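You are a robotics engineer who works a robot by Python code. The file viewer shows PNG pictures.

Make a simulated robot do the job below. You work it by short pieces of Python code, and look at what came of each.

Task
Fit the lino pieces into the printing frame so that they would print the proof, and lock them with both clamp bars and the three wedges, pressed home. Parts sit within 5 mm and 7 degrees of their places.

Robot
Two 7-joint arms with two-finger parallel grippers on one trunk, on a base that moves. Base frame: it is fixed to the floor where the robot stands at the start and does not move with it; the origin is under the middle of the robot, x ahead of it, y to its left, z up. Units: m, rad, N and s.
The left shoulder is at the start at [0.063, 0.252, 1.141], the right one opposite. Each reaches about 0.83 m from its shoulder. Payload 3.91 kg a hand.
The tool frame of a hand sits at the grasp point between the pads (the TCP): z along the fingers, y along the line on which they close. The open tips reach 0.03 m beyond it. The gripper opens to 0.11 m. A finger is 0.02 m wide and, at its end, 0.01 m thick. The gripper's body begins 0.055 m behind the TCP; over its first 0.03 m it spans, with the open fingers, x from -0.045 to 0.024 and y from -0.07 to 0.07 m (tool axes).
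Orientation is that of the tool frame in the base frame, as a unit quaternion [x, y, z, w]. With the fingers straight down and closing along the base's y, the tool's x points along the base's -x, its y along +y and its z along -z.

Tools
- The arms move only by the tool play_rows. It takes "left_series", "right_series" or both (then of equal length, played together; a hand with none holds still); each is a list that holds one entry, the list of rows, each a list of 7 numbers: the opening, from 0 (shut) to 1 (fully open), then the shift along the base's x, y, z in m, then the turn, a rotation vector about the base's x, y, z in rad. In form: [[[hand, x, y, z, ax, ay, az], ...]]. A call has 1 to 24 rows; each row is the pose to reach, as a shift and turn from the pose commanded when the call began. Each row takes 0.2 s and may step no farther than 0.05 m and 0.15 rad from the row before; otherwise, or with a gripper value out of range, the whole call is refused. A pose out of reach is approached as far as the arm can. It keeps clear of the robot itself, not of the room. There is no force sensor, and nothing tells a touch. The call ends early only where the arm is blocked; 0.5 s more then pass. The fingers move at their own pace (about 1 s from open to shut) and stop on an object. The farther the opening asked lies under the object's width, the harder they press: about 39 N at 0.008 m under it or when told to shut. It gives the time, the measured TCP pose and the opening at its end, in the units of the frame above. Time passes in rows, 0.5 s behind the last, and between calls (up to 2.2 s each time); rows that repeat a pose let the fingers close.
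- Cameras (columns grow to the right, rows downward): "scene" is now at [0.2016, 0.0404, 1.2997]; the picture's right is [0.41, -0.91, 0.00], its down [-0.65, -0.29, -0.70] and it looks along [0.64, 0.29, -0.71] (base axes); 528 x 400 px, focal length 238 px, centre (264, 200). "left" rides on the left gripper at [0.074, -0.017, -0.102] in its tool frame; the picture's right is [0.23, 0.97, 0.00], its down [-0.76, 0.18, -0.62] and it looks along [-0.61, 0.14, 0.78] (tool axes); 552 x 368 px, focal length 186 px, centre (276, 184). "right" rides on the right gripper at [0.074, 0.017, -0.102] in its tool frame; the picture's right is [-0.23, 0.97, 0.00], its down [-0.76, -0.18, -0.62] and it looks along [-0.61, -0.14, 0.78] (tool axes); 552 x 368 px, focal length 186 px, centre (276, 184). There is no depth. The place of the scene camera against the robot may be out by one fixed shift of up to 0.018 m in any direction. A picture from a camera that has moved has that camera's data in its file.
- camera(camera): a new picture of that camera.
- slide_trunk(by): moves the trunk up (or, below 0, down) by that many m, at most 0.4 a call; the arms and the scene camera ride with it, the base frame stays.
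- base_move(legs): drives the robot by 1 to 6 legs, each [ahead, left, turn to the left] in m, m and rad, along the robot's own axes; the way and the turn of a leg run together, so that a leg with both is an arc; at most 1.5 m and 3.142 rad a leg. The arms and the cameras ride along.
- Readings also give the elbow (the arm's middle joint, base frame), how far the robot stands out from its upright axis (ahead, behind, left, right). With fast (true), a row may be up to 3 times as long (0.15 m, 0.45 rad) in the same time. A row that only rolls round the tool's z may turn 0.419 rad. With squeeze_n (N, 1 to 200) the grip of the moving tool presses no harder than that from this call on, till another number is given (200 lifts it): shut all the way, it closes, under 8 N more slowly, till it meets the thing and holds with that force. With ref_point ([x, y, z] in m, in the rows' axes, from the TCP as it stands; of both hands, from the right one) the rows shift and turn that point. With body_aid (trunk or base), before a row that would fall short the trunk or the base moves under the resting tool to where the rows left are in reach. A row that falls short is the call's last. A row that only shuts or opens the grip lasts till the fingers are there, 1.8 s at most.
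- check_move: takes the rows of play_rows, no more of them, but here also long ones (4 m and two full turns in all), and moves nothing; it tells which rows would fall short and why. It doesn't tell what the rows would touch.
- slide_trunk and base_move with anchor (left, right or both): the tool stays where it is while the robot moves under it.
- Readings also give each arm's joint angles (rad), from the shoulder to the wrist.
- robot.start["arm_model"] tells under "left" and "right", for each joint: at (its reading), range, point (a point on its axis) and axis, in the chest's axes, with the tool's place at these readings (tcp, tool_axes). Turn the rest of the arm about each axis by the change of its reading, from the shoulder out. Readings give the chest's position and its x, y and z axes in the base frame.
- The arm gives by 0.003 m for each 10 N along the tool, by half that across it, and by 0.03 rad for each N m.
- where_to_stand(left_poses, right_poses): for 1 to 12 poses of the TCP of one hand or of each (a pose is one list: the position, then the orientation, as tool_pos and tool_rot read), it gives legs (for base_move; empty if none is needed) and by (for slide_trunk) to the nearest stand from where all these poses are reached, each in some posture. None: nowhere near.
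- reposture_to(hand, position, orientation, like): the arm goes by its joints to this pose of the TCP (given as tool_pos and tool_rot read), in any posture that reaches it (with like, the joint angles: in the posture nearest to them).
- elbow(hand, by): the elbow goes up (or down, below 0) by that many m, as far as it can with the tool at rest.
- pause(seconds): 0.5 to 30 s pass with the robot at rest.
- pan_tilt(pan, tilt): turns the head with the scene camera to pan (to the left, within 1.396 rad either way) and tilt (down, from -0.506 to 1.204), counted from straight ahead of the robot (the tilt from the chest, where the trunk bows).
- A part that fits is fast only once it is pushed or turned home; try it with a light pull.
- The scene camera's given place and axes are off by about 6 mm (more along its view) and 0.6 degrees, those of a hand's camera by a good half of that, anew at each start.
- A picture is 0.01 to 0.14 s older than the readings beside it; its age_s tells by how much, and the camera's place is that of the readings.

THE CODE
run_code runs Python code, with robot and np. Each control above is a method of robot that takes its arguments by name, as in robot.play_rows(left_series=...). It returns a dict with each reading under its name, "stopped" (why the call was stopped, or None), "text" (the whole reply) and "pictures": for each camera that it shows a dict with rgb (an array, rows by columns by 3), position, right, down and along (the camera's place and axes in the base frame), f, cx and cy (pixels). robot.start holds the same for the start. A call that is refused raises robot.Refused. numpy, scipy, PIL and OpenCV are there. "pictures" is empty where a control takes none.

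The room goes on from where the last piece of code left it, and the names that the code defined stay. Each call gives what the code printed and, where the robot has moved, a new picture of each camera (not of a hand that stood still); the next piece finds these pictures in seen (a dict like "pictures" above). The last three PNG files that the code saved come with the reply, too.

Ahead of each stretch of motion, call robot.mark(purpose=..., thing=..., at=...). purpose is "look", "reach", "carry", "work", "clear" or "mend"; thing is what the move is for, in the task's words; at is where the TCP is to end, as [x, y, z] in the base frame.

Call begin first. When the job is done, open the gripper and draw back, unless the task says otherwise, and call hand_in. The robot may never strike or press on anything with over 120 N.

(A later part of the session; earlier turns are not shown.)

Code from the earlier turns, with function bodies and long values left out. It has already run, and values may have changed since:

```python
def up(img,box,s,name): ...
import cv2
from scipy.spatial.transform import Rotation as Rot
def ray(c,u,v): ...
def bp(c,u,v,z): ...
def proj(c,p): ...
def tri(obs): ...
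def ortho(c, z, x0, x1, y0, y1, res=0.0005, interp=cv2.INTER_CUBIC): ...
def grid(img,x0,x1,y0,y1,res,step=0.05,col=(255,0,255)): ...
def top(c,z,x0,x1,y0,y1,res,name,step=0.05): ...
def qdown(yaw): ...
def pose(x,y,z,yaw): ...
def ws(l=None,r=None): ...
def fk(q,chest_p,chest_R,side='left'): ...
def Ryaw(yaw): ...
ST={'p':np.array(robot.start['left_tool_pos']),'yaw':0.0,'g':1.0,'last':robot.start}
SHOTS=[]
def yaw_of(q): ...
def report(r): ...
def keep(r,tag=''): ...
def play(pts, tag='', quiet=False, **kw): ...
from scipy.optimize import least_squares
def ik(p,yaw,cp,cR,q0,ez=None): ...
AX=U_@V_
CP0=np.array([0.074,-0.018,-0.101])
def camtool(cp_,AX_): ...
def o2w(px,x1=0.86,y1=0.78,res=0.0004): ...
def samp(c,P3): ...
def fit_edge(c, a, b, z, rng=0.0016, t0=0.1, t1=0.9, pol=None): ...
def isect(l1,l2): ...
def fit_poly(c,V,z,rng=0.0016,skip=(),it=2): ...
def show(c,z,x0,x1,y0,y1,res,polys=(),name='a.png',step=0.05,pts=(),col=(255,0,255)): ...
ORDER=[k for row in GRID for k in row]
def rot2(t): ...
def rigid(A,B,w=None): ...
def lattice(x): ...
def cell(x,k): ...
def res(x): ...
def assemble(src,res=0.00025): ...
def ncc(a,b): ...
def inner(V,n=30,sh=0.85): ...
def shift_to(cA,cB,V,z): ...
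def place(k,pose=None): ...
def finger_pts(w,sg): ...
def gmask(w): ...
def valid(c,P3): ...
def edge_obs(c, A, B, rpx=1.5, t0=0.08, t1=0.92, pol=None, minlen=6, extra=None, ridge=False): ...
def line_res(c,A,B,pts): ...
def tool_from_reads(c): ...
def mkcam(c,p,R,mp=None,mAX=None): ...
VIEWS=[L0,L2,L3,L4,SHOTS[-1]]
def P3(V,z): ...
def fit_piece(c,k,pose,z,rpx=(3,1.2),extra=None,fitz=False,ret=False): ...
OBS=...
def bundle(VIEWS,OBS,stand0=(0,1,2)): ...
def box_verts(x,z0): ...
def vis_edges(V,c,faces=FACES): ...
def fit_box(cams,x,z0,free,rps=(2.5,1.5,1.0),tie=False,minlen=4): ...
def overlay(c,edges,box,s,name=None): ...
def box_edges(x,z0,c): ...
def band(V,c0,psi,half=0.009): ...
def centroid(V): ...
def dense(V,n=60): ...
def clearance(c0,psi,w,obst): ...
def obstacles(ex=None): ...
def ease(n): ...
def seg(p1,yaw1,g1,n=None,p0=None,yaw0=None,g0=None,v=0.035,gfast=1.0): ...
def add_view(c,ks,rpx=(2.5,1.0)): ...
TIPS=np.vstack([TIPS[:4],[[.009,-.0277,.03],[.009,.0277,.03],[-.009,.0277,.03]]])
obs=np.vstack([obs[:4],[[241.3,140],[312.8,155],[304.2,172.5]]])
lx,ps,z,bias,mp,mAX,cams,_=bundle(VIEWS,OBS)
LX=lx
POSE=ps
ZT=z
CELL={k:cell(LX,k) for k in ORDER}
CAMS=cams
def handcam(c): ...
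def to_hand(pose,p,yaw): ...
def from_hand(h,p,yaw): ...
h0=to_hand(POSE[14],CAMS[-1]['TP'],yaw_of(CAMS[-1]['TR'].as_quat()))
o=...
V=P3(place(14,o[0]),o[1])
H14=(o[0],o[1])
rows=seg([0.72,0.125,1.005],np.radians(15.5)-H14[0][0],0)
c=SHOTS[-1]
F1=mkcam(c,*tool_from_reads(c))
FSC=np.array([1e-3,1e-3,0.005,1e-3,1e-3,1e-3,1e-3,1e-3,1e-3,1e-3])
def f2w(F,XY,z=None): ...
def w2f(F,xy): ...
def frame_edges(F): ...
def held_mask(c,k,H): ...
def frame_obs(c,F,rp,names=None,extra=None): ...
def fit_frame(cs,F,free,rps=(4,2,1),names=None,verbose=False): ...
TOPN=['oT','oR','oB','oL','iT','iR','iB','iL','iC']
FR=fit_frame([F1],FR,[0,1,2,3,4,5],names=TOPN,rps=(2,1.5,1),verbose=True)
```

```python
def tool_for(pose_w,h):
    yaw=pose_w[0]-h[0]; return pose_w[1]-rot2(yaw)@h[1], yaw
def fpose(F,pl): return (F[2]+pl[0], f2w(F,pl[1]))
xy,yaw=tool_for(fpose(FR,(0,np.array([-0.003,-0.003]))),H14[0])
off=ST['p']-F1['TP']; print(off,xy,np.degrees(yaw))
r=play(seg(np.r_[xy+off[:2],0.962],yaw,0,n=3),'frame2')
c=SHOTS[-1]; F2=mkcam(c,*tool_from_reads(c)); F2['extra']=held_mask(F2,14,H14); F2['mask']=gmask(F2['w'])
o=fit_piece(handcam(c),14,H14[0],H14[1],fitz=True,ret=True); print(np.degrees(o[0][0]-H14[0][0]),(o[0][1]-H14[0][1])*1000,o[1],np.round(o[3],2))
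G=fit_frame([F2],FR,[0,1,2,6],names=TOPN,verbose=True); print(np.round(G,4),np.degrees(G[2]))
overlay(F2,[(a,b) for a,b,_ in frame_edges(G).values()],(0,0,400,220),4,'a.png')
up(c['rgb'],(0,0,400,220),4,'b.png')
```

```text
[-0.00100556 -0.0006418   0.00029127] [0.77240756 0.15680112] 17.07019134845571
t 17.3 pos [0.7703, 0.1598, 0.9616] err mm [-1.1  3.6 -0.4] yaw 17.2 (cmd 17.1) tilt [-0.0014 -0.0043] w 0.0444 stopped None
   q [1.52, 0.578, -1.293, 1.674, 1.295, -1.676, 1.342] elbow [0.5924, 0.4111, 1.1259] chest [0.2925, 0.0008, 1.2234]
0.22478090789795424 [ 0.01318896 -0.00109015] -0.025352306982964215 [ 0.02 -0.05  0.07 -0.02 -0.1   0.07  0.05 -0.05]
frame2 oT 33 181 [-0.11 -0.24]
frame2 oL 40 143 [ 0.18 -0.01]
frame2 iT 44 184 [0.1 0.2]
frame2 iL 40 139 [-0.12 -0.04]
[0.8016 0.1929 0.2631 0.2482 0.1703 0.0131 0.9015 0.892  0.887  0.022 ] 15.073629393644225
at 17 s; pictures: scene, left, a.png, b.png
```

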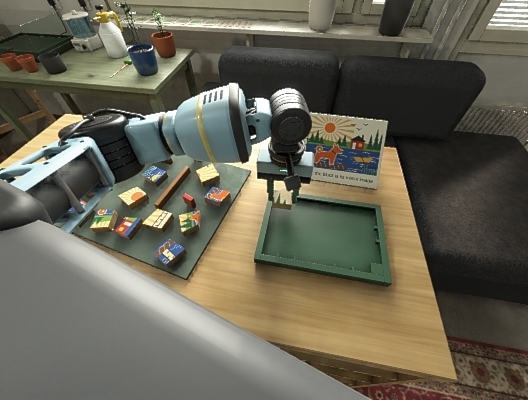

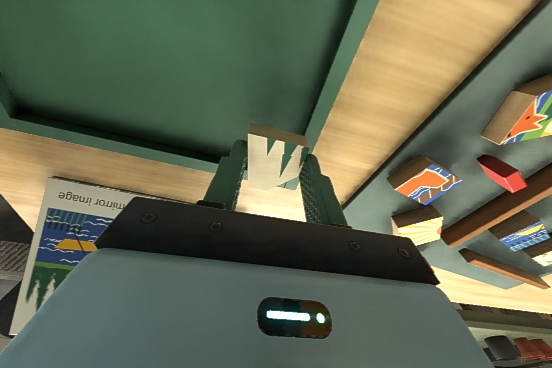

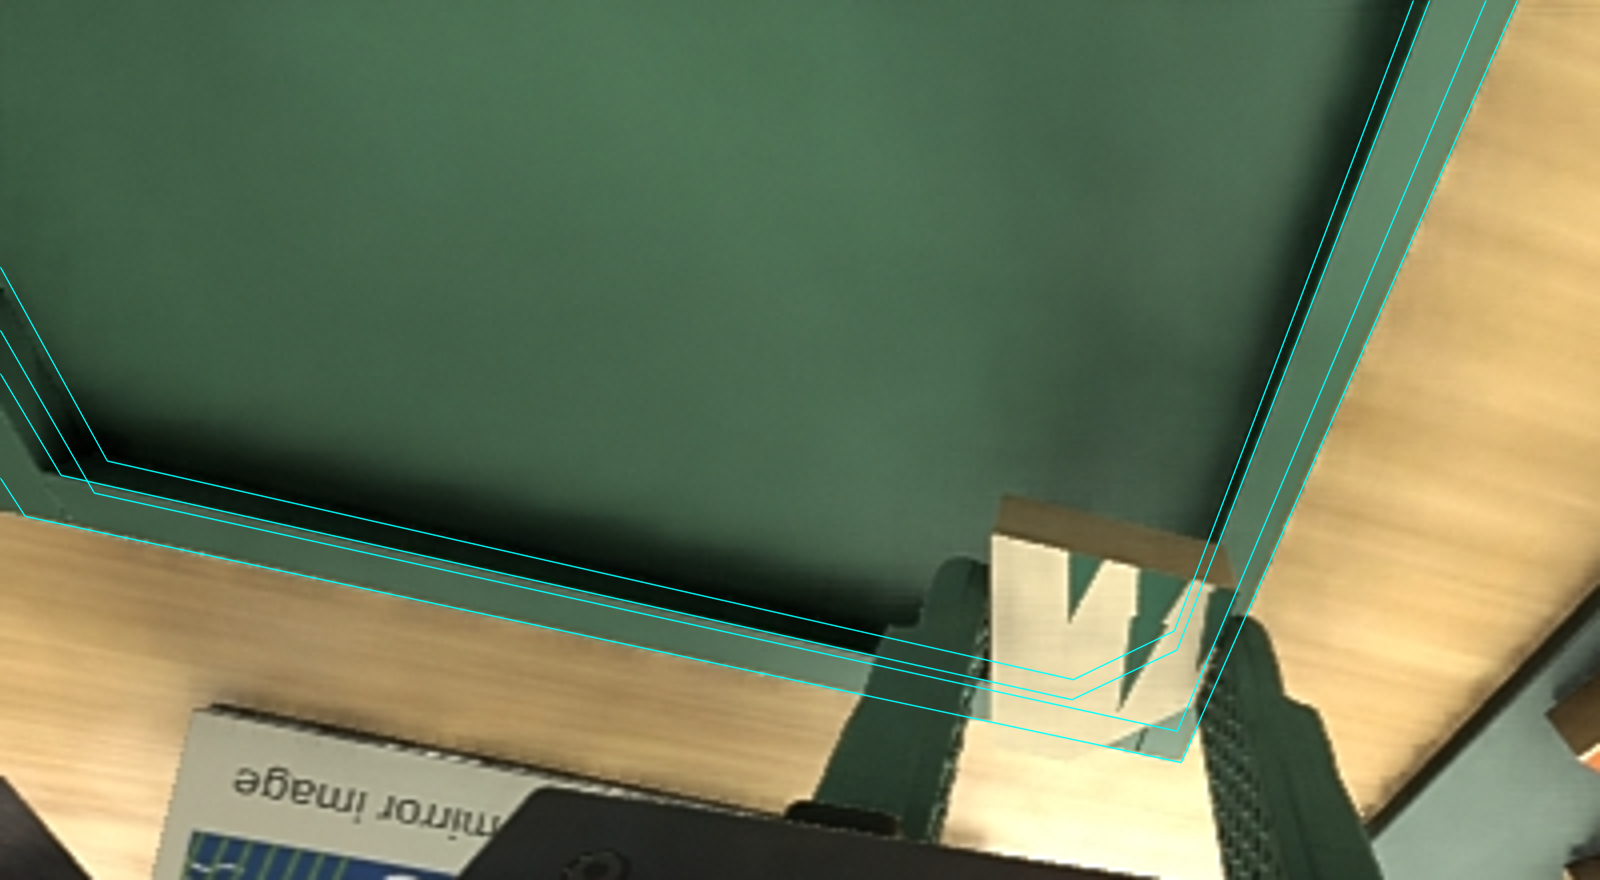

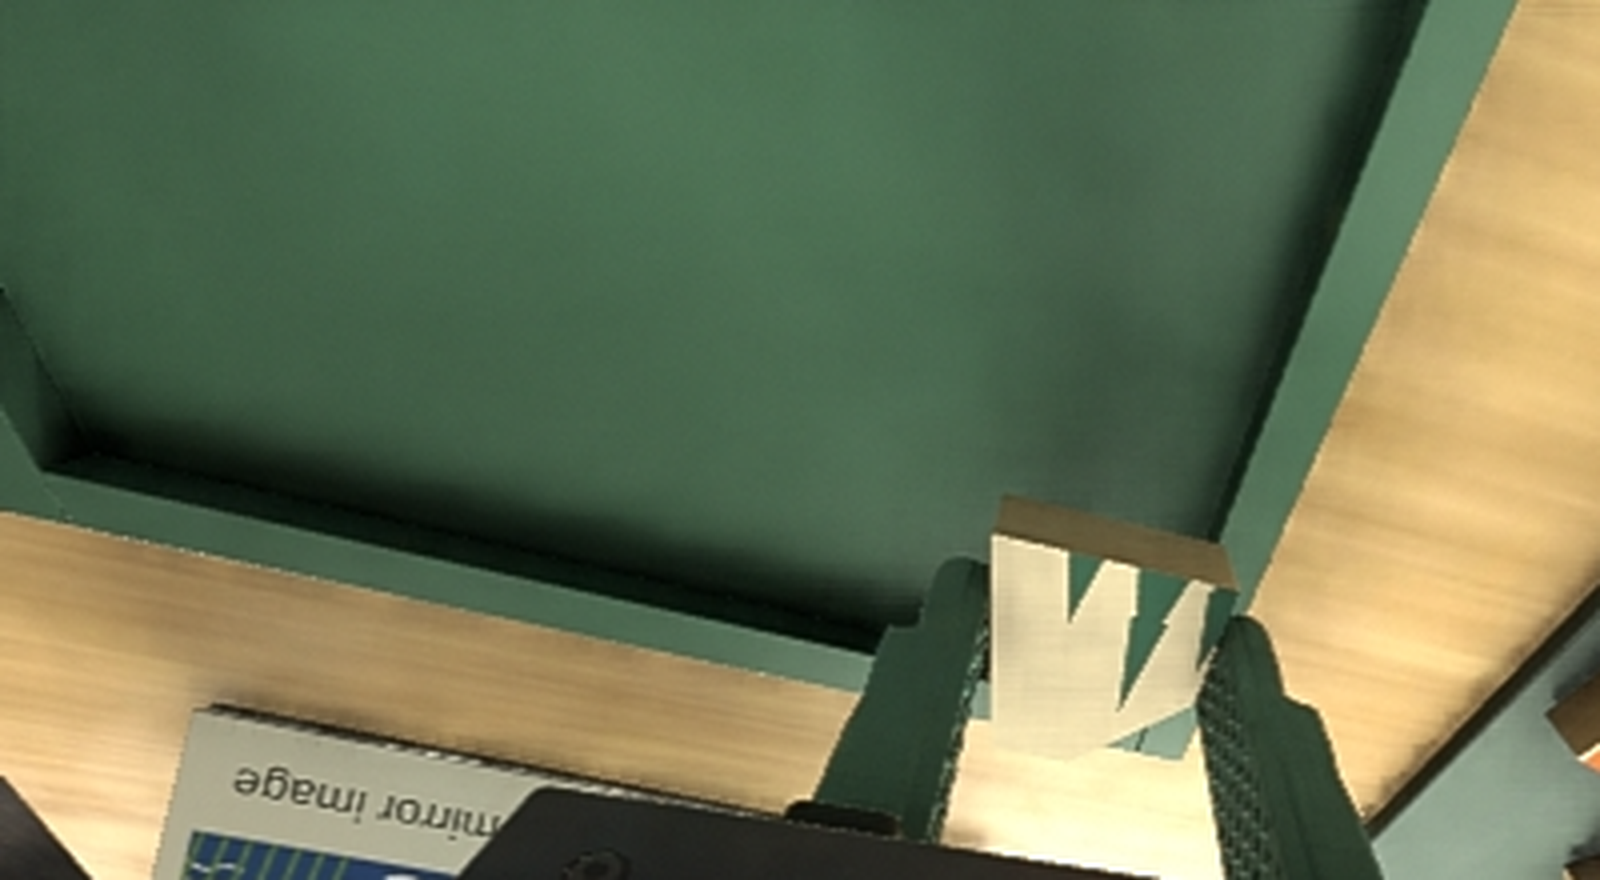

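```python
FR[6]=0.905
G=fit_frame([F2],FR,[0,1,2],names=TOPN,rps=(3,2,1)); G=fit_frame([F2],G,[0,1,2,6],names=TOPN,rps=(3,2,1),verbose=True); print(np.round(G,4))
def bundle2(VIEWS,OBS,FOBS,stand0=(0,1,2),show=True):
    nL=len(LX); nv=len(VIEWS); T0=[tool_from_reads(c) for c in VIEWS]
    def unpack(x):
        lx=LX+x[:nL]*1e-3; i=nL
        ps={k:(POSE[k][0]+x[i+3*j]*0.03,POSE[k][1]+x[i+3*j+1:i+3*j+3]*1e-3) for j,k in enumerate(ORDER)}; i+=45
        F=FR+x[i:i+10]*FSC; i+=10
        z=ZT+x[i]*1e-3; bias=x[i+1]; i+=2
        mp=CP0+x[i:i+3]*1e-3; mAX=AX@Rot.from_rotvec(x[i+3:i+6]*1e-3).as_matrix().T; pri=[x[i:i+3]/2.5,x[i+3:i+6]/4.5]; i+=6
        b=x[i:i+3]; pri.append(b/np.array([1.5,1.5,2])); i+=3
        cams=[]
        for v in range(nv):
            p,R=T0[v]; d=x[i:i+6]; i+=6; pri+=[d[:3]/0.7,d[3:]/1.2]
            p=p+d[:3]*1e-3; R=Rot.from_rotvec(d[3:]*1e-3)*R
            if v in stand0:
                Rb=Rot.from_rotvec([0,0,b[2]*1e-3]); p=Rb.apply(p)+[b[0]*1e-3,b[1]*1e-3,0]; R=Rb*R
            cams.append(mkcam(VIEWS[v],p,R,mp,mAX))
        return lx,ps,F,z,bias,mp,mAX,cams,np.concatenate(pri)
    def f(x):
        lx,ps,F,z,bias,mp,mAX,cams,pri=unpack(x)
        Vs={k:P3(cell(lx,k)@rot2(ps[k][0]).T+ps[k][1],z) for k in ORDER}; E=frame_edges(F)
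        e=[(line_res(cams[v],Vs[k][i],Vs[k][(i+1)%len(Vs[k])],o['p'])-bias)*min(1,o['len']/25)**0.5/0.25 for v,k,i,o in OBS]
        e+=[line_res(cams[v],E[n][0],E[n][1],o['p'])*min(1.5,o['len']/40)**.5*min(1,o['sc']/15)/0.25 for v,n,o in FOBS]
        e.append((proj(camtool(mp,mAX),TIPS)-obs).ravel()/0.5)
        return np.concatenate(e+[pri,x[:nL+55]*0.02])
    s=least_squares(f,np.zeros(nL+55+2+6+3+6*nv),loss='soft_l1',f_scale=1.5,max_nfev=12)
    C=np.linalg.inv(s.jac.T@s.jac); sd=np.sqrt(np.diag(C))
    print('rms px',np.sqrt(np.mean(s.fun[:2*len(OBS)]**2))*0.25,'z,bias,mount,base',np.round(s.x[nL+55:nL+66],2),'sd',np.round(sd[nL+55:nL+66],2),'frame sd',np.round(sd[nL+45:nL+55],2))
    if show: print(np.round(s.x[nL+66:].reshape(-1,6),2))
    return unpack(s.x)
add_view(SHOTS[-3],[11,6,3,4]); add_view(SHOTS[-2],[15,13,12,7,6],rpx=(2,1)); add_view(SHOTS[-1],[13,7,4],rpx=(2,1))
FOBS=[(len(VIEWS)-2,n,o) for n,o in frame_obs(F1,FR,1.0,TOPN,F1['extra'])]+[(len(VIEWS)-1,n,o) for n,o in frame_obs(F2,G,1.0,TOPN,F2['extra'])]
lx,ps,F,z,bias,mp,mAX,cams,_=bundle2(VIEWS,OBS,FOBS)
print(np.round(lx[:4]*1000,1),z,mp,np.round(F,4)); print(cams[-1]['TP'],ST['p'],cams[-2]['TP'])
# brightened picture for the floor lines
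im=F2['rgb'].astype(float); im=(np.clip(im/110,0,1)**0.5*255).astype(np.uint8); up(im,(0,60,240,190),6,'a.png')
im=F1['rgb'].astype(float); im=(np.clip(im/110,0,1)**0.5*255).astype(np.uint8); up(im,(20,20,240,190),6,'b.png')
```

```text
frame2 oT 34 181 [-0.09 -0.22]
frame2 oL 39 145 [ 0.16 -0.01]
frame2 iT 43 183 [0.09 0.17]
frame2 iL 40 138 [-0.15 -0.01]
[0.8017 0.1928 0.2623 0.2482 0.1703 0.0131 0.9018 0.892  0.887  0.022 ]
rms px 0.33551589331218673 z,bias,mount,base [-0.22  0.1   0.83  1.03 -0.12 -1.7   1.51  2.06 -0.67 -0.55 -0.42] sd [0.62 0.04 0.34 0.31 0.52 0.91 1.07 1.93 0.89 0.95 1.19] frame sd [ 2.71  1.98  0.41  4.78  3.19  0.29  4.08 50.   50.    1.41]
[[-0.5  -0.96 -0.39 -0.51  0.35 -0.09]
 [ 0.12  0.96 -0.1   0.28  0.16  0.16]
 [ 0.05 -0.26  0.14 -0.06 -0.01 -0.5 ]
 [-1.19 -0.11 -0.24  0.44  0.3  -0.69]
 [ 0.16  0.02 -0.31 -0.36  0.12 -0.07]
 [ 0.27  0.48  0.45  0.49 -0.34  0.11]
 [ 0.33  0.5   0.27  0.11 -0.17 -0.  ]
 [ 0.51  0.08  0.29  0.73 -0.52  0.88]
 [ 1.05 -0.12 -0.08 -0.03  0.48 -1.03]]
[227.9 147.9  21.8  21.7] 0.908763622794588 [ 0.07482832 -0.01697045 -0.10112294] [0.8003 0.1909 0.2619 0.248  0.1705 0.0131 0.9051 0.892  0.887  0.0221]
[0.7712831  0.15908426 0.9612555 ] [0.771402   0.15615931 0.962     ] [0.72151896 0.12572579 1.00499863]
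at 17 s; pictures: a.png, b.png
```

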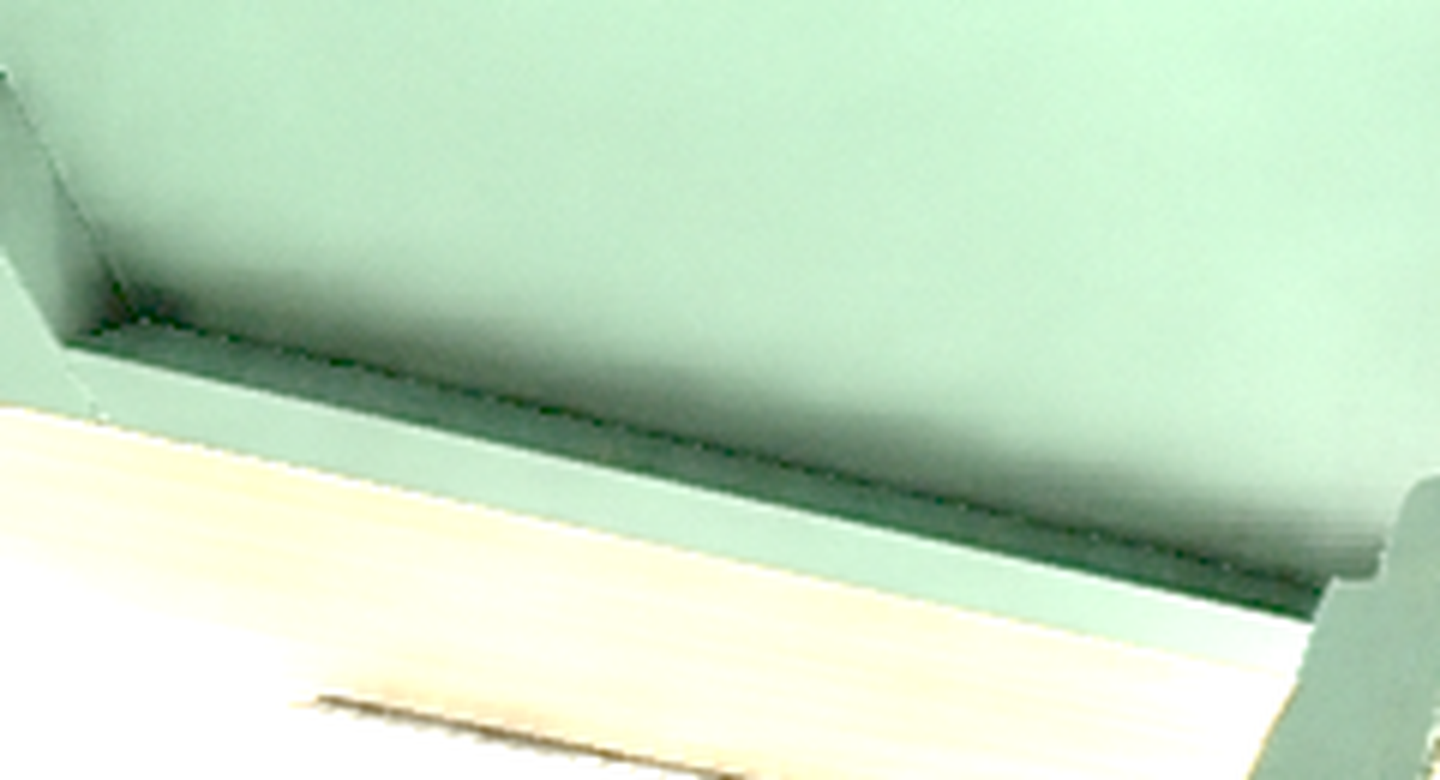

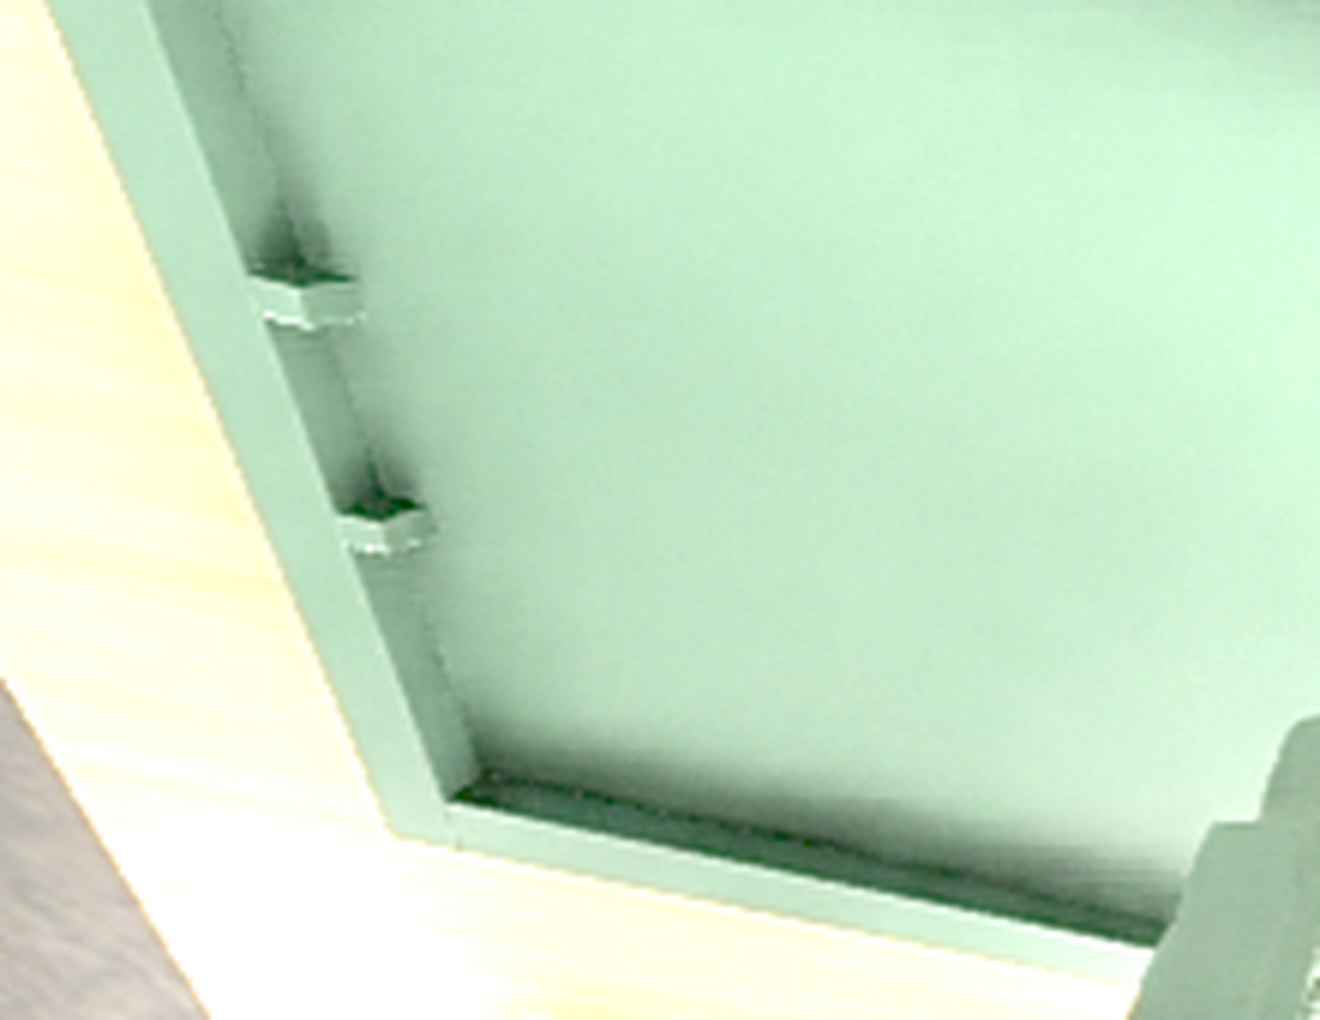

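```python
def man(a,b,ln=40): return dict(p=np.array([a,b],float),sc=20,len=ln)
v1,v2=len(VIEWS)-2,len(VIEWS)-1
FOBS=[o for o in FOBS if o[0] in(v1,v2)]
FOBS+=[(v2,'iR',man((0.3,103.3),(10.3,117.5),20)),(v2,'fR',man((0.5,72),(22.5,112.5))),(v2,'fT',man((23.3,113),(220,158))),
       (v1,'fR',man((55.8,21.7),(99.7,147.5))),(v1,'fT',man((101.7,149.2),(215,173.7)))]
c0=dict(cams[0]); c0['mask']=gmask(0.11); c0['mask'][:,:78]=0
ob0=frame_obs(c0,F,1.5,['oB','bB','oR','iT','oT']); print([(n,round(o['sc']),round(o['len'])) for n,o in ob0])
FOBS+=[(0,n,o) for n,o in ob0]
lx,ps,F,z,bias,mp,mAX,cams,_=bundle2(VIEWS,OBS,FOBS)
print(np.round(lx[:4]*1000,1),z,mp,np.round(F,4)); print(cams[-1]['TP'],ST['p'],cams[-2]['TP'])
overlay(cams[0],[(a,b) for a,b,_ in frame_edges(F).values()],(0,170,130,270),9,'a.png')
overlay(cams[-1],[(a,b) for a,b,_ in frame_edges(F).values()],(0,0,400,220),4,'b.png')
```

```text
[('oT', 45, 30), ('oR', 49, 50), ('oB', 36, 73), ('bB', 23, 73), ('iT', 47, 33)]
rms px 0.35168138901618096 z,bias,mount,base [-0.32  0.09  0.91  1.03 -0.14 -0.83  0.85  1.39 -0.43 -0.57  0.02] sd [0.62 0.04 0.34 0.3  0.53 0.89 1.   1.89 0.85 0.9  1.06] frame sd [1.01 0.76 0.4  1.69 1.07 0.12 1.36 1.43 2.48 1.39]
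[[-0.45 -0.93 -0.37 -0.69  0.07  0.23]
 [ 0.01  0.78  0.02  0.25  0.04  0.08]
 [ 0.08 -0.35  0.11 -0.03 -0.02 -0.3 ]
 [-1.12  0.28 -0.34  0.26  0.31 -0.4 ]
 [ 0.36 -0.01 -0.35 -0.06  0.02 -0.09]
 [ 0.4   0.44  0.51  0.22 -0.2   0.01]
 [ 0.52  0.49  0.29  0.08 -0.09 -0.04]
 [ 0.47  0.44 -0.06  0.9   0.09  0.08]
 [ 0.72 -0.25  0.23 -0.14  0.12 -0.92]]
[227.9 148.1  21.8  21.7] 0.9086674109744682 [ 0.07491267 -0.01697244 -0.10113918] [0.8006 0.1912 0.2624 0.2485 0.1709 0.0132 0.9043 0.8934 0.8865 0.022 ]
[0.77095255 0.15895633 0.96156445] [0.771402   0.15615931 0.962     ] [0.7214805  0.12607931 1.00464949]
at 17 s; pictures: a.png, b.png
```

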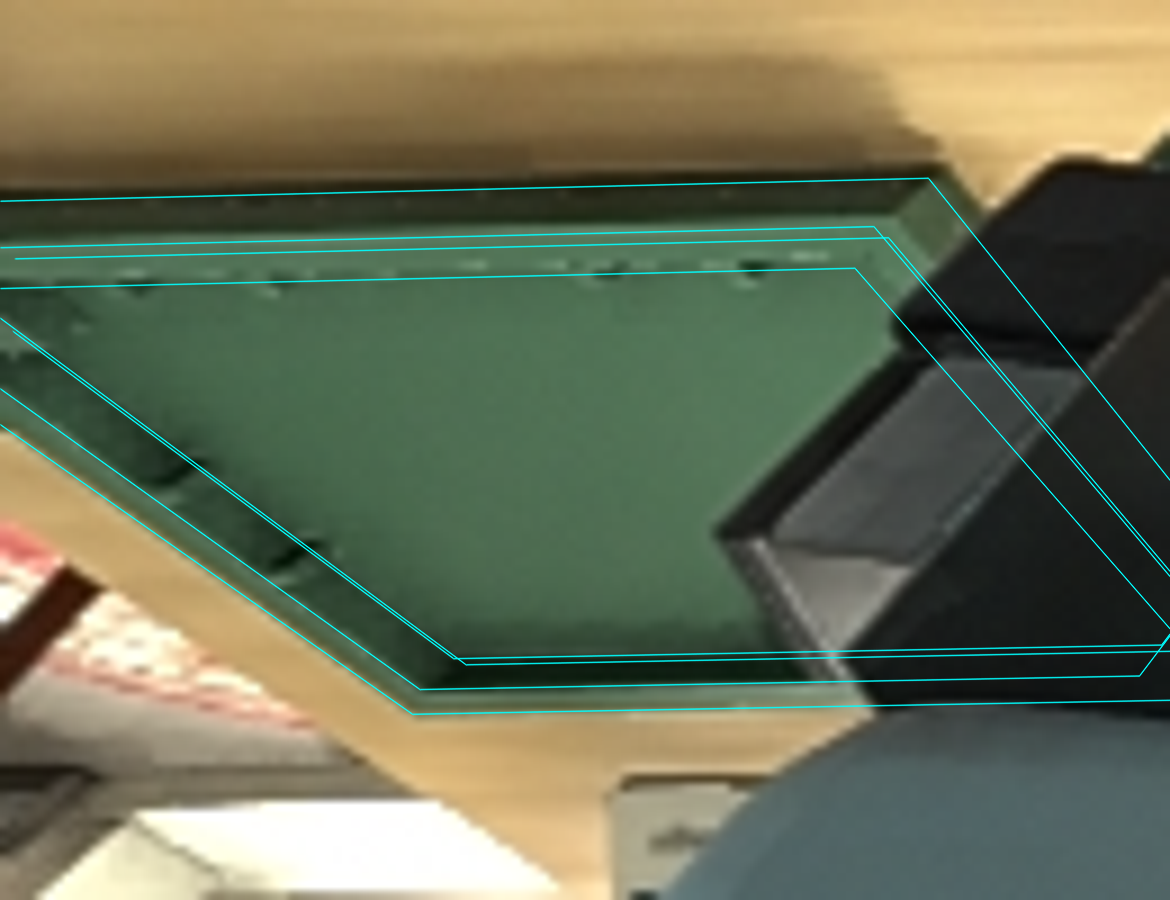

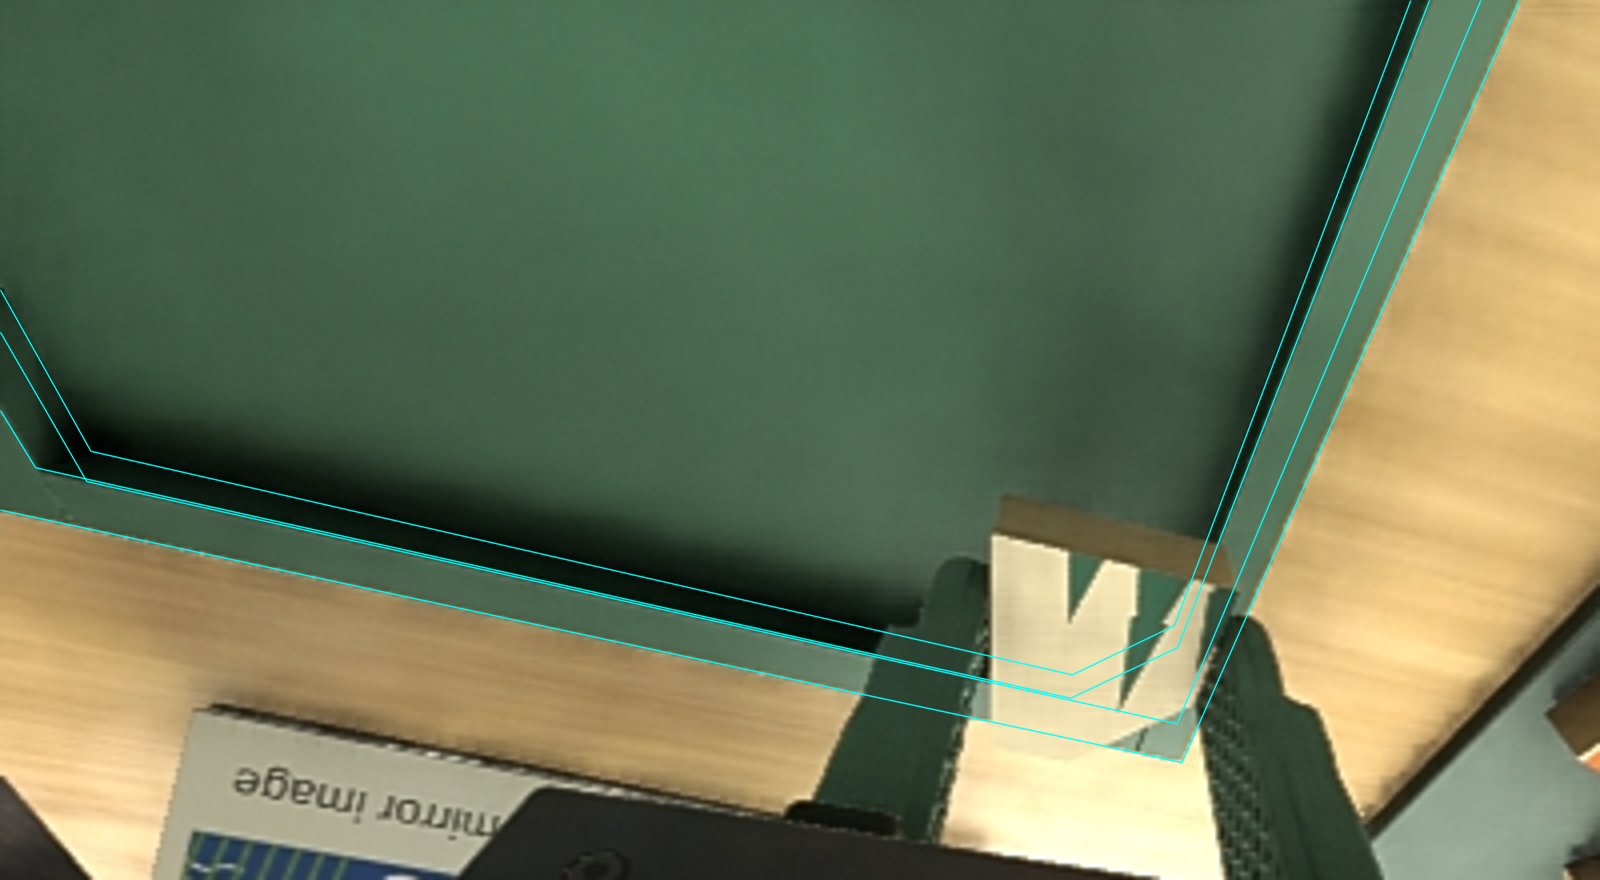

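```python
E=frame_edges(F)
for v,n,o in FOBS: print(v,n,round(o['sc']),round(o['len']),np.round(line_res(cams[v],E[n][0],E[n][1],o['p']),2))
print('near-left top corner',tri([(cams[0],897/9,170+215/9),(cams[-2],1463/4,170/4)]), f2w(F,[-F[4]-F[5],F[5]]))
print('far-right inner corner',tri([(cams[0],420/9,170+690/9),(cams[-2],20+445/6,20+800/6),(cams[-1],62/6,60+345/6)]), f2w(F,[0,-F[3]]))
print('far-right inner corner',tri([(cams[-2],20+445/6,20+800/6),(cams[-1],62/6,60+345/6)]))
print('far-left outer corner',tri([(cams[-2],1172/4,808/4),(cams[-1],1183/4,760/4)]), f2w(F,[F[5],F[5]]))
for v in (-3,-2,-1):
    vv=len(VIEWS)+v
    print(vv,[(k,i,np.round(line_res(cams[vv],*[P3(cell(lx,k)@rot2(ps[k][0]).T+ps[k][1],z)[j%len(CELL[k])] for j in(i,i+1)],o['p']),1).tolist()) for u,k,i,o in OBS if u==vv])
```

```text
7 oT 40 143 [-0.26 -0.15]
7 oR 31 165 [0.28 0.07]
7 oB 27 107 [-0.09 -0.05]
7 oL 36 111 [0.14 0.22]
7 iT 45 93 [0.02 0.06]
7 iR 22 155 [ 0.04 -0.29]
7 iB 56 149 [ 0.05 -0.06]
7 iL 41 82 [0.32 0.15]
7 iC 70 4 [ 0.03 -0.01]
8 oT 34 181 [ 0.02 -0.09]
8 oL 39 145 [-0.23 -0.12]
8 iT 43 183 [0.45 0.6 ]
8 iL 40 138 [-0.02 -0.07]
8 iR 20 20 [ 0.18 -0.91]
8 fR 20 40 [-0.57  0.05]
8 fT 20 40 [0.06 0.22]
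7 fR 20 40 [0.76 0.29]
7 fT 20 40 [-0.25 -0.13]
0 oT 45 30 [ 0.15 -0.05]
0 oR 49 50 [-0.01 -0.04]
0 oB 36 73 [0.61 0.72]
0 bB 23 73 [0.72 0.83]
0 iT 47 33 [-0.03  0.37]
near-left top corner (array([0.61869157, 0.1579932 , 0.89995389]), [array([-0.2, -0.2]), array([-0. ,  0.7])]) [0.61942391 0.1562208 ]
far-right inner corner (array([ 0.86505631, -0.04838596,  0.90427703]), [array([ 0.2, -0.1]), array([0.1, 0.2]), array([-0.9, -0.4])]) [ 0.8650438  -0.04871744]
far-right inner corner (array([ 0.86712868, -0.05000673,  0.90217035]), [array([-0. ,  0.1]), array([ 0.1, -0.1])])
far-left outer corner (array([0.80679184, 0.20542491, 0.9076151 ]), [array([-0., -0.]), array([0.1, 0. ])]) [0.80990156 0.20738514]
6 [(11, 0, [-0.0, 0.1]), (11, 1, [0.1, 0.1]), (11, 2, [-0.1, 0.1]), (11, 3, [0.1, 0.0]), (6, 0, [0.1, 0.1]), (6, 1, [0.2, 0.3]), (6, 2, [0.0, 0.0]), (6, 3, [0.2, 0.1]), (3, 0, [0.1, 0.2]), (3, 1, [0.2, 0.1]), (3, 2, [0.2, -0.1]), (3, 3, [0.1, -0.1]), (4, 1, [-0.0, -0.0]), (4, 2, [0.1, 0.1]), (4, 3, [-0.4, 0.5])]
7 [(15, 0, [-0.1, 0.1]), (15, 2, [-0.9, 1.0]), (15, 3, [-0.1, -0.1]), (13, 0, [0.2, 0.3]), (13, 1, [0.2, -0.1]), (13, 2, [0.1, 0.3]), (13, 3, [-0.1, -0.0]), (12, 0, [-0.1, -0.2]), (12, 1, [0.2, 0.2]), (12, 2, [-0.0, -0.2]), (12, 3, [0.1, 0.0]), (7, 0, [0.2, -0.2]), (7, 1, [-3.0, -3.1]), (7, 2, [-2.1, -1.7]), (7, 3, [-0.0, 0.1]), (6, 1, [-0.1, -0.2]), (6, 2, [1.1, 0.2]), (6, 3, [0.4, 0.5])]
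8 [(13, 1, [0.0, -0.2]), (13, 2, [-0.1, 0.4]), (7, 0, [0.1, -0.2]), (7, 1, [0.5, 0.2]), (7, 2, [-0.8, 1.0]), (7, 3, [0.1, -0.0]), (4, 0, [0.1, 0.1]), (4, 1, [0.7, 0.4]), (4, 2, [0.2, 0.4])]
at 17 s; pictures: none, as the robot has not moved
```

```python
LX=lx; POSE=ps; ZT=z; ZM=ZT-0.02; BIAS=bias; MOUNT={'p':mp,'AX':mAX}; CELL={k:cell(LX,k) for k in ORDER}; CAMS=cams; FR=F.copy()
o=fit_piece(handcam(SHOTS[-1]),14,H14[0],H14[1],fitz=True,ret=True); H14=(o[0],o[1]); print(H14)
def held_world(cam,H):
    # pose of the held piece in the world, with the tool's small tilt taken in
    Rr=cam['TR']*Ryaw(0).inv(); yaw=yaw_of(cam['TR'].as_quat())
    mid=cam['TP']+Rr.apply([0,0,H[1]-0.01])
    return from_hand(H[0],mid,yaw), (cam['TP']+Rr.apply([0,0,H[1]]))[2]
def in_frame(F,pose): return (pose[0]-F[2], w2f(F,pose[1]))
pw,zt=held_world(CAMS[-1],H14); pl=in_frame(FR,pw); print(np.degrees(pl[0]),pl[1]*1000,zt)
def correction(cam,H,F,target):
    pw,zt=held_world(cam,H); tw=fpose(F,target); dy=tw[0]-pw[0]
    p=cam['TP'][:2]; new=tw[1]+rot2(dy)@(p-pw[1])
    return new-p,dy,zt
d,dy,zt=correction(CAMS[-1],H14,FR,(0,np.array([-0.0025,-0.0025]))); print(d*1000,np.degrees(dy))
p=ST['p']+np.r_[d,0.9150-zt]; yw=ST['yaw']+dy
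r=play([[0,p[0],p[1],p[2]+0.014,yw],[0,p[0],p[1],p[2]+0.006,yw],[0,*p,yw]],'low14')
c=SHOTS[-1]; F3=mkcam(c,*tool_from_reads(c)); F3['extra']=held_mask(F3,14,H14); F3['mask']=gmask(F3['w'])
o=fit_piece(handcam(c),14,H14[0],H14[1],fitz=True,ret=True); print(np.degrees(o[0][0]-H14[0][0]),(o[0][1]-H14[0][1])*1000,o[1],np.round(o[3],2))
G=fit_frame([F3],FR,[0,1,2],names=TOPN,verbose=True); print(np.round(G,4),np.degrees(G[2]))
pw,zt=held_world(F3,H14); pl=in_frame(G,pw); print(np.degrees(pl[0]),pl[1]*1000,zt)
up(c['rgb'],(200,80,360,210),8,'a.png')
```

```text
((np.float64(-0.030593393102512408), array([0.03280478, 0.02164195])), np.float64(-0.025623073002665413))
0.3654935560902471 [-5.08638942 -0.81906138] 0.9359417384008768
[ 2.7419757  -0.79275198] -0.3654935560902471
t 18.2 pos [0.7748, 0.155, 0.9408] err mm [ 0.7 -0.4 -0.3] yaw 16.7 (cmd 16.7) tilt [-0.0042  0.0014] w 0.0444 stopped None
   q [1.494, 0.557, -1.311, 1.639, 1.264, -1.651, 1.321] elbow [0.5923, 0.4034, 1.1186] chest [0.2927, 0.0008, 1.2234]
0.07971370118870738 [-0.23238486 -0.00674131] -0.02527491282788222 [-0.08 -0.02  0.02  0.14  0.01 -0.06  0.    0.01]
low14 oT 37 238 [-0.29 -0.33]
low14 oL 38 168 [-0.14 -0.3 ]
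low14 iT 39 191 [0.12 0.53]
low14 iL 36 150 [0.36 0.05]
[0.8007 0.1894 0.2626 0.2485 0.1709 0.0132 0.9043 0.8934 0.8865 0.022 ] 15.047750977450999
-0.15050615601489994 [-2.56391455 -3.93205735] 0.9151475639366053
at 18 s; pictures: scene, left, a.png
```

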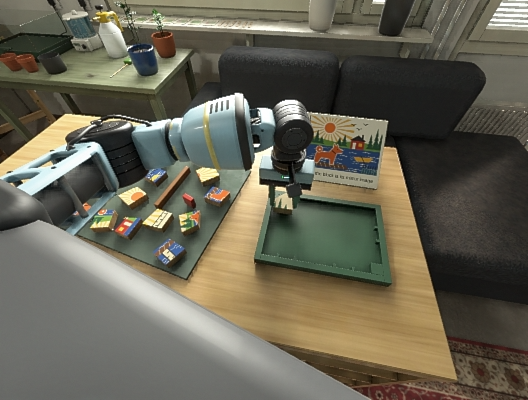

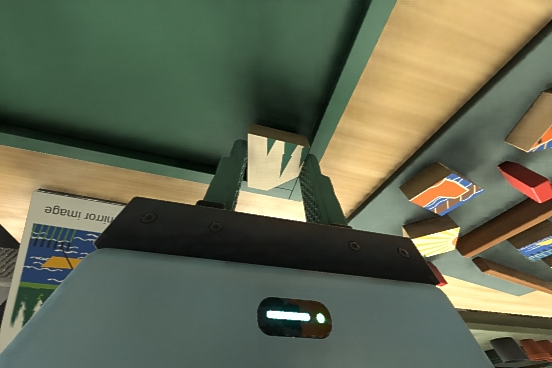

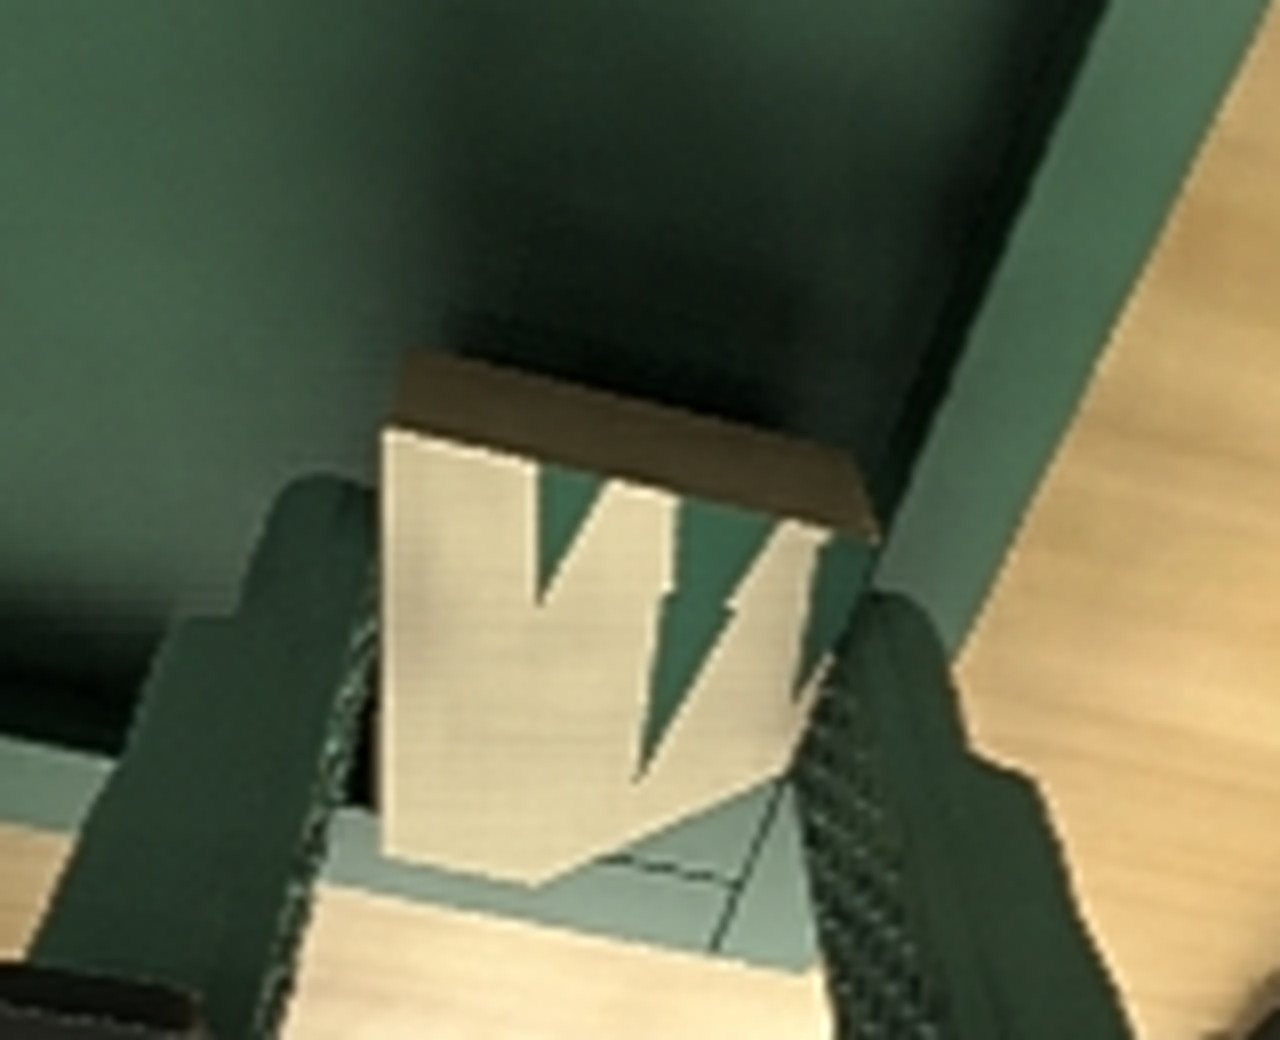

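```python
d,dy,zt=correction(F3,H14,G,(0,np.array([0.0,0.0]))); print(d*1000,np.degrees(dy))
p=ST['p']+np.r_[d,-0.0025]; yw=ST['yaw']+dy
r=play([[0,p[0],p[1],p[2]+0.0015,yw],[0,*p,yw]],'set14')
c=SHOTS[-1]; F4=mkcam(c,*tool_from_reads(c)); F4['extra']=held_mask(F4,14,H14); F4['mask']=gmask(F4['w'])
o=fit_piece(handcam(c),14,H14[0],H14[1],fitz=True,ret=True); print(np.degrees(o[0][0]-H14[0][0]),(o[0][1]-H14[0][1])*1000,o[1],np.round(o[3],2))
G=fit_frame([F4],FR,[0,1,2],names=TOPN,verbose=True); print(np.round(G,4),np.degrees(G[2]))
pw,zt=held_world(F4,H14); pl=in_frame(G,pw); print(np.degrees(pl[0]),pl[1]*1000,zt)
up(c['rgb'],(200,80,360,210),8,'a.png')
```

```text
[1.53460161 4.39707197] 0.15050615601489994
t 18.9 pos [0.7765, 0.1599, 0.9389] err mm [0.8 0.1 0.3] yaw 16.7 (cmd 16.9) tilt [-0.0042  0.0014] w 0.0444 stopped None
   q [1.491, 0.565, -1.311, 1.634, 1.264, -1.646, 1.307] elbow [0.5921, 0.4059, 1.1147] chest [0.2927, 0.0007, 1.2234]
0.09768424042612218 [-0.32240784 -0.02790657] -0.02514263238349288 [-0.02 -0.06 -0.01  0.14  0.03 -0.07 -0.03  0.05]
set14 oT 35 232 [-0.3  -0.38]
set14 oL 40 167 [-0.14 -0.21]
set14 iT 43 190 [0.15 0.52]
set14 iL 35 142 [0.31 0.04]
[0.7999 0.1901 0.2631 0.2485 0.1709 0.0132 0.9043 0.8934 0.8865 0.022 ] 15.076382020051707
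-0.14980576904150245 [ 0.57153458 -0.00076849] 0.913288577985302
at 19 s; pictures: scene, left, a.png
```

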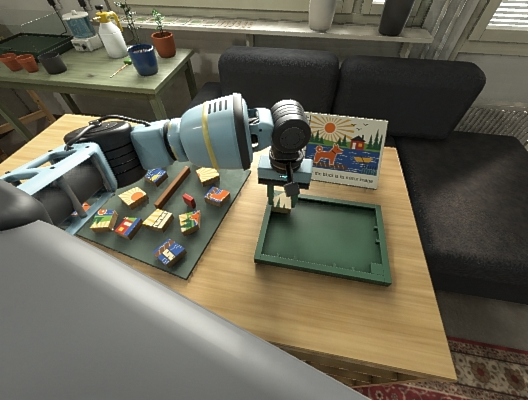

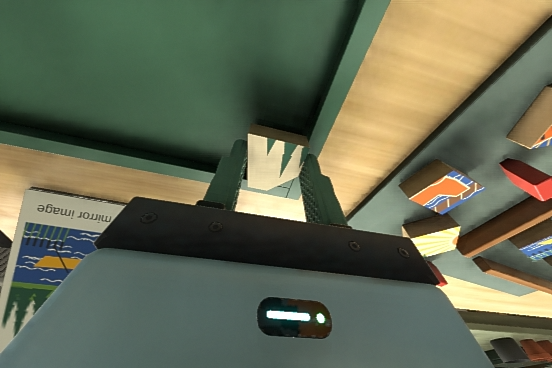

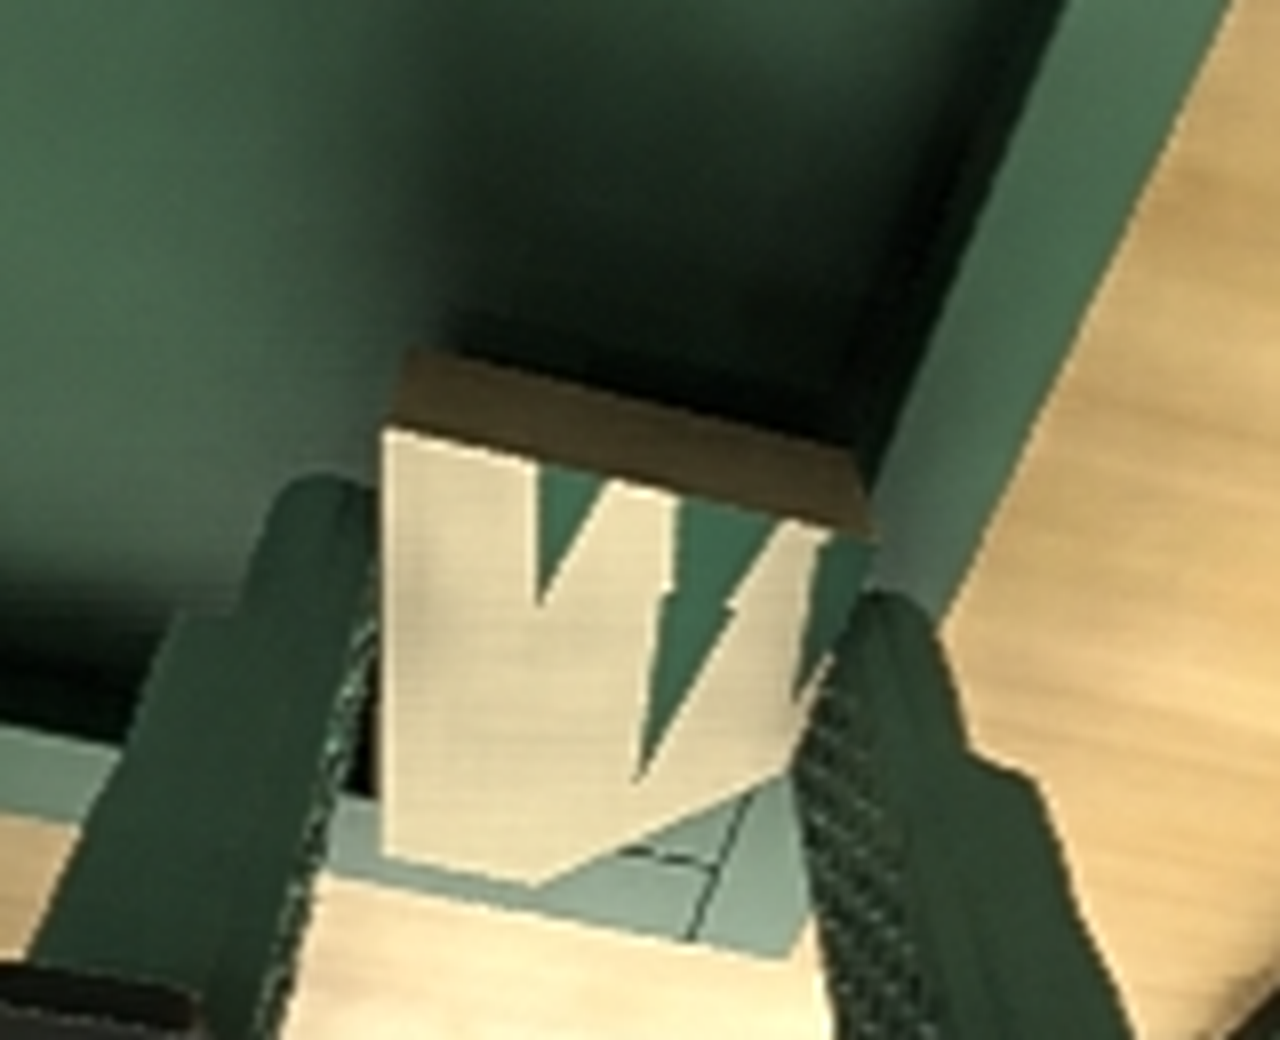

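```python
robot.mark(purpose="clear",thing="lino piece with the cut corner",at=(ST['p']+[0,0,0.04]).tolist())
r=play([[(0.0455+0.009)/0.11,*ST['p'],ST['yaw']]],'rel14')
c=SHOTS[-1]; F5=mkcam(c,*tool_from_reads(c)); F5['mask']=gmask(F5['w'])
o=fit_piece(handcam(c),14,H14[0],H14[1],fitz=True,ret=True); print(np.degrees(o[0][0]-H14[0][0]),(o[0][1]-H14[0][1])*1000,o[1],np.round(o[3],2))
Hn=(o[0],o[1]); F5['extra']=held_mask(F5,14,Hn)
G=fit_frame([F5],FR,[0,1,2],names=TOPN,verbose=True); print(np.round(G,4),np.degrees(G[2]))
pw,zt=held_world(F5,Hn); pl=in_frame(G,pw); print(np.degrees(pl[0]),pl[1]*1000,zt)
up(c['rgb'],(200,80,360,210),8,'a.png')
```

```text
t 19.4 pos [0.7764, 0.1602, 0.9389] err mm [0.7 0.4 0.3] yaw 16.7 (cmd 16.9) tilt [ 0.0006 -0.004 ] w 0.0539 stopped None
   q [1.489, 0.571, -1.307, 1.639, 1.262, -1.639, 1.307] elbow [0.5883, 0.4077, 1.1173] chest [0.2926, 0.0008, 1.2234]
-0.08416696816561337 [-0.68964114 -0.5780615 ] -0.029771284344053607 [-0.12  0.03 -0.05  0.08 -0.02  0.02  0.04 -0.07  0.03  0.02]
rel14 oT 36 225 [-0.22 -0.44]
rel14 oL 38 157 [-0.22 -0.14]
rel14 iT 38 189 [0.16 0.35]
rel14 iL 33 145 [0.22 0.09]
[0.8007 0.1901 0.2628 0.2485 0.1709 0.0132 0.9043 0.8934 0.8865 0.022 ] 15.058998151936228
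-0.2536060810629117 [-0.01387723 -0.68480495] 0.909142318980472
at 19 s; pictures: scene, left, a.png
```

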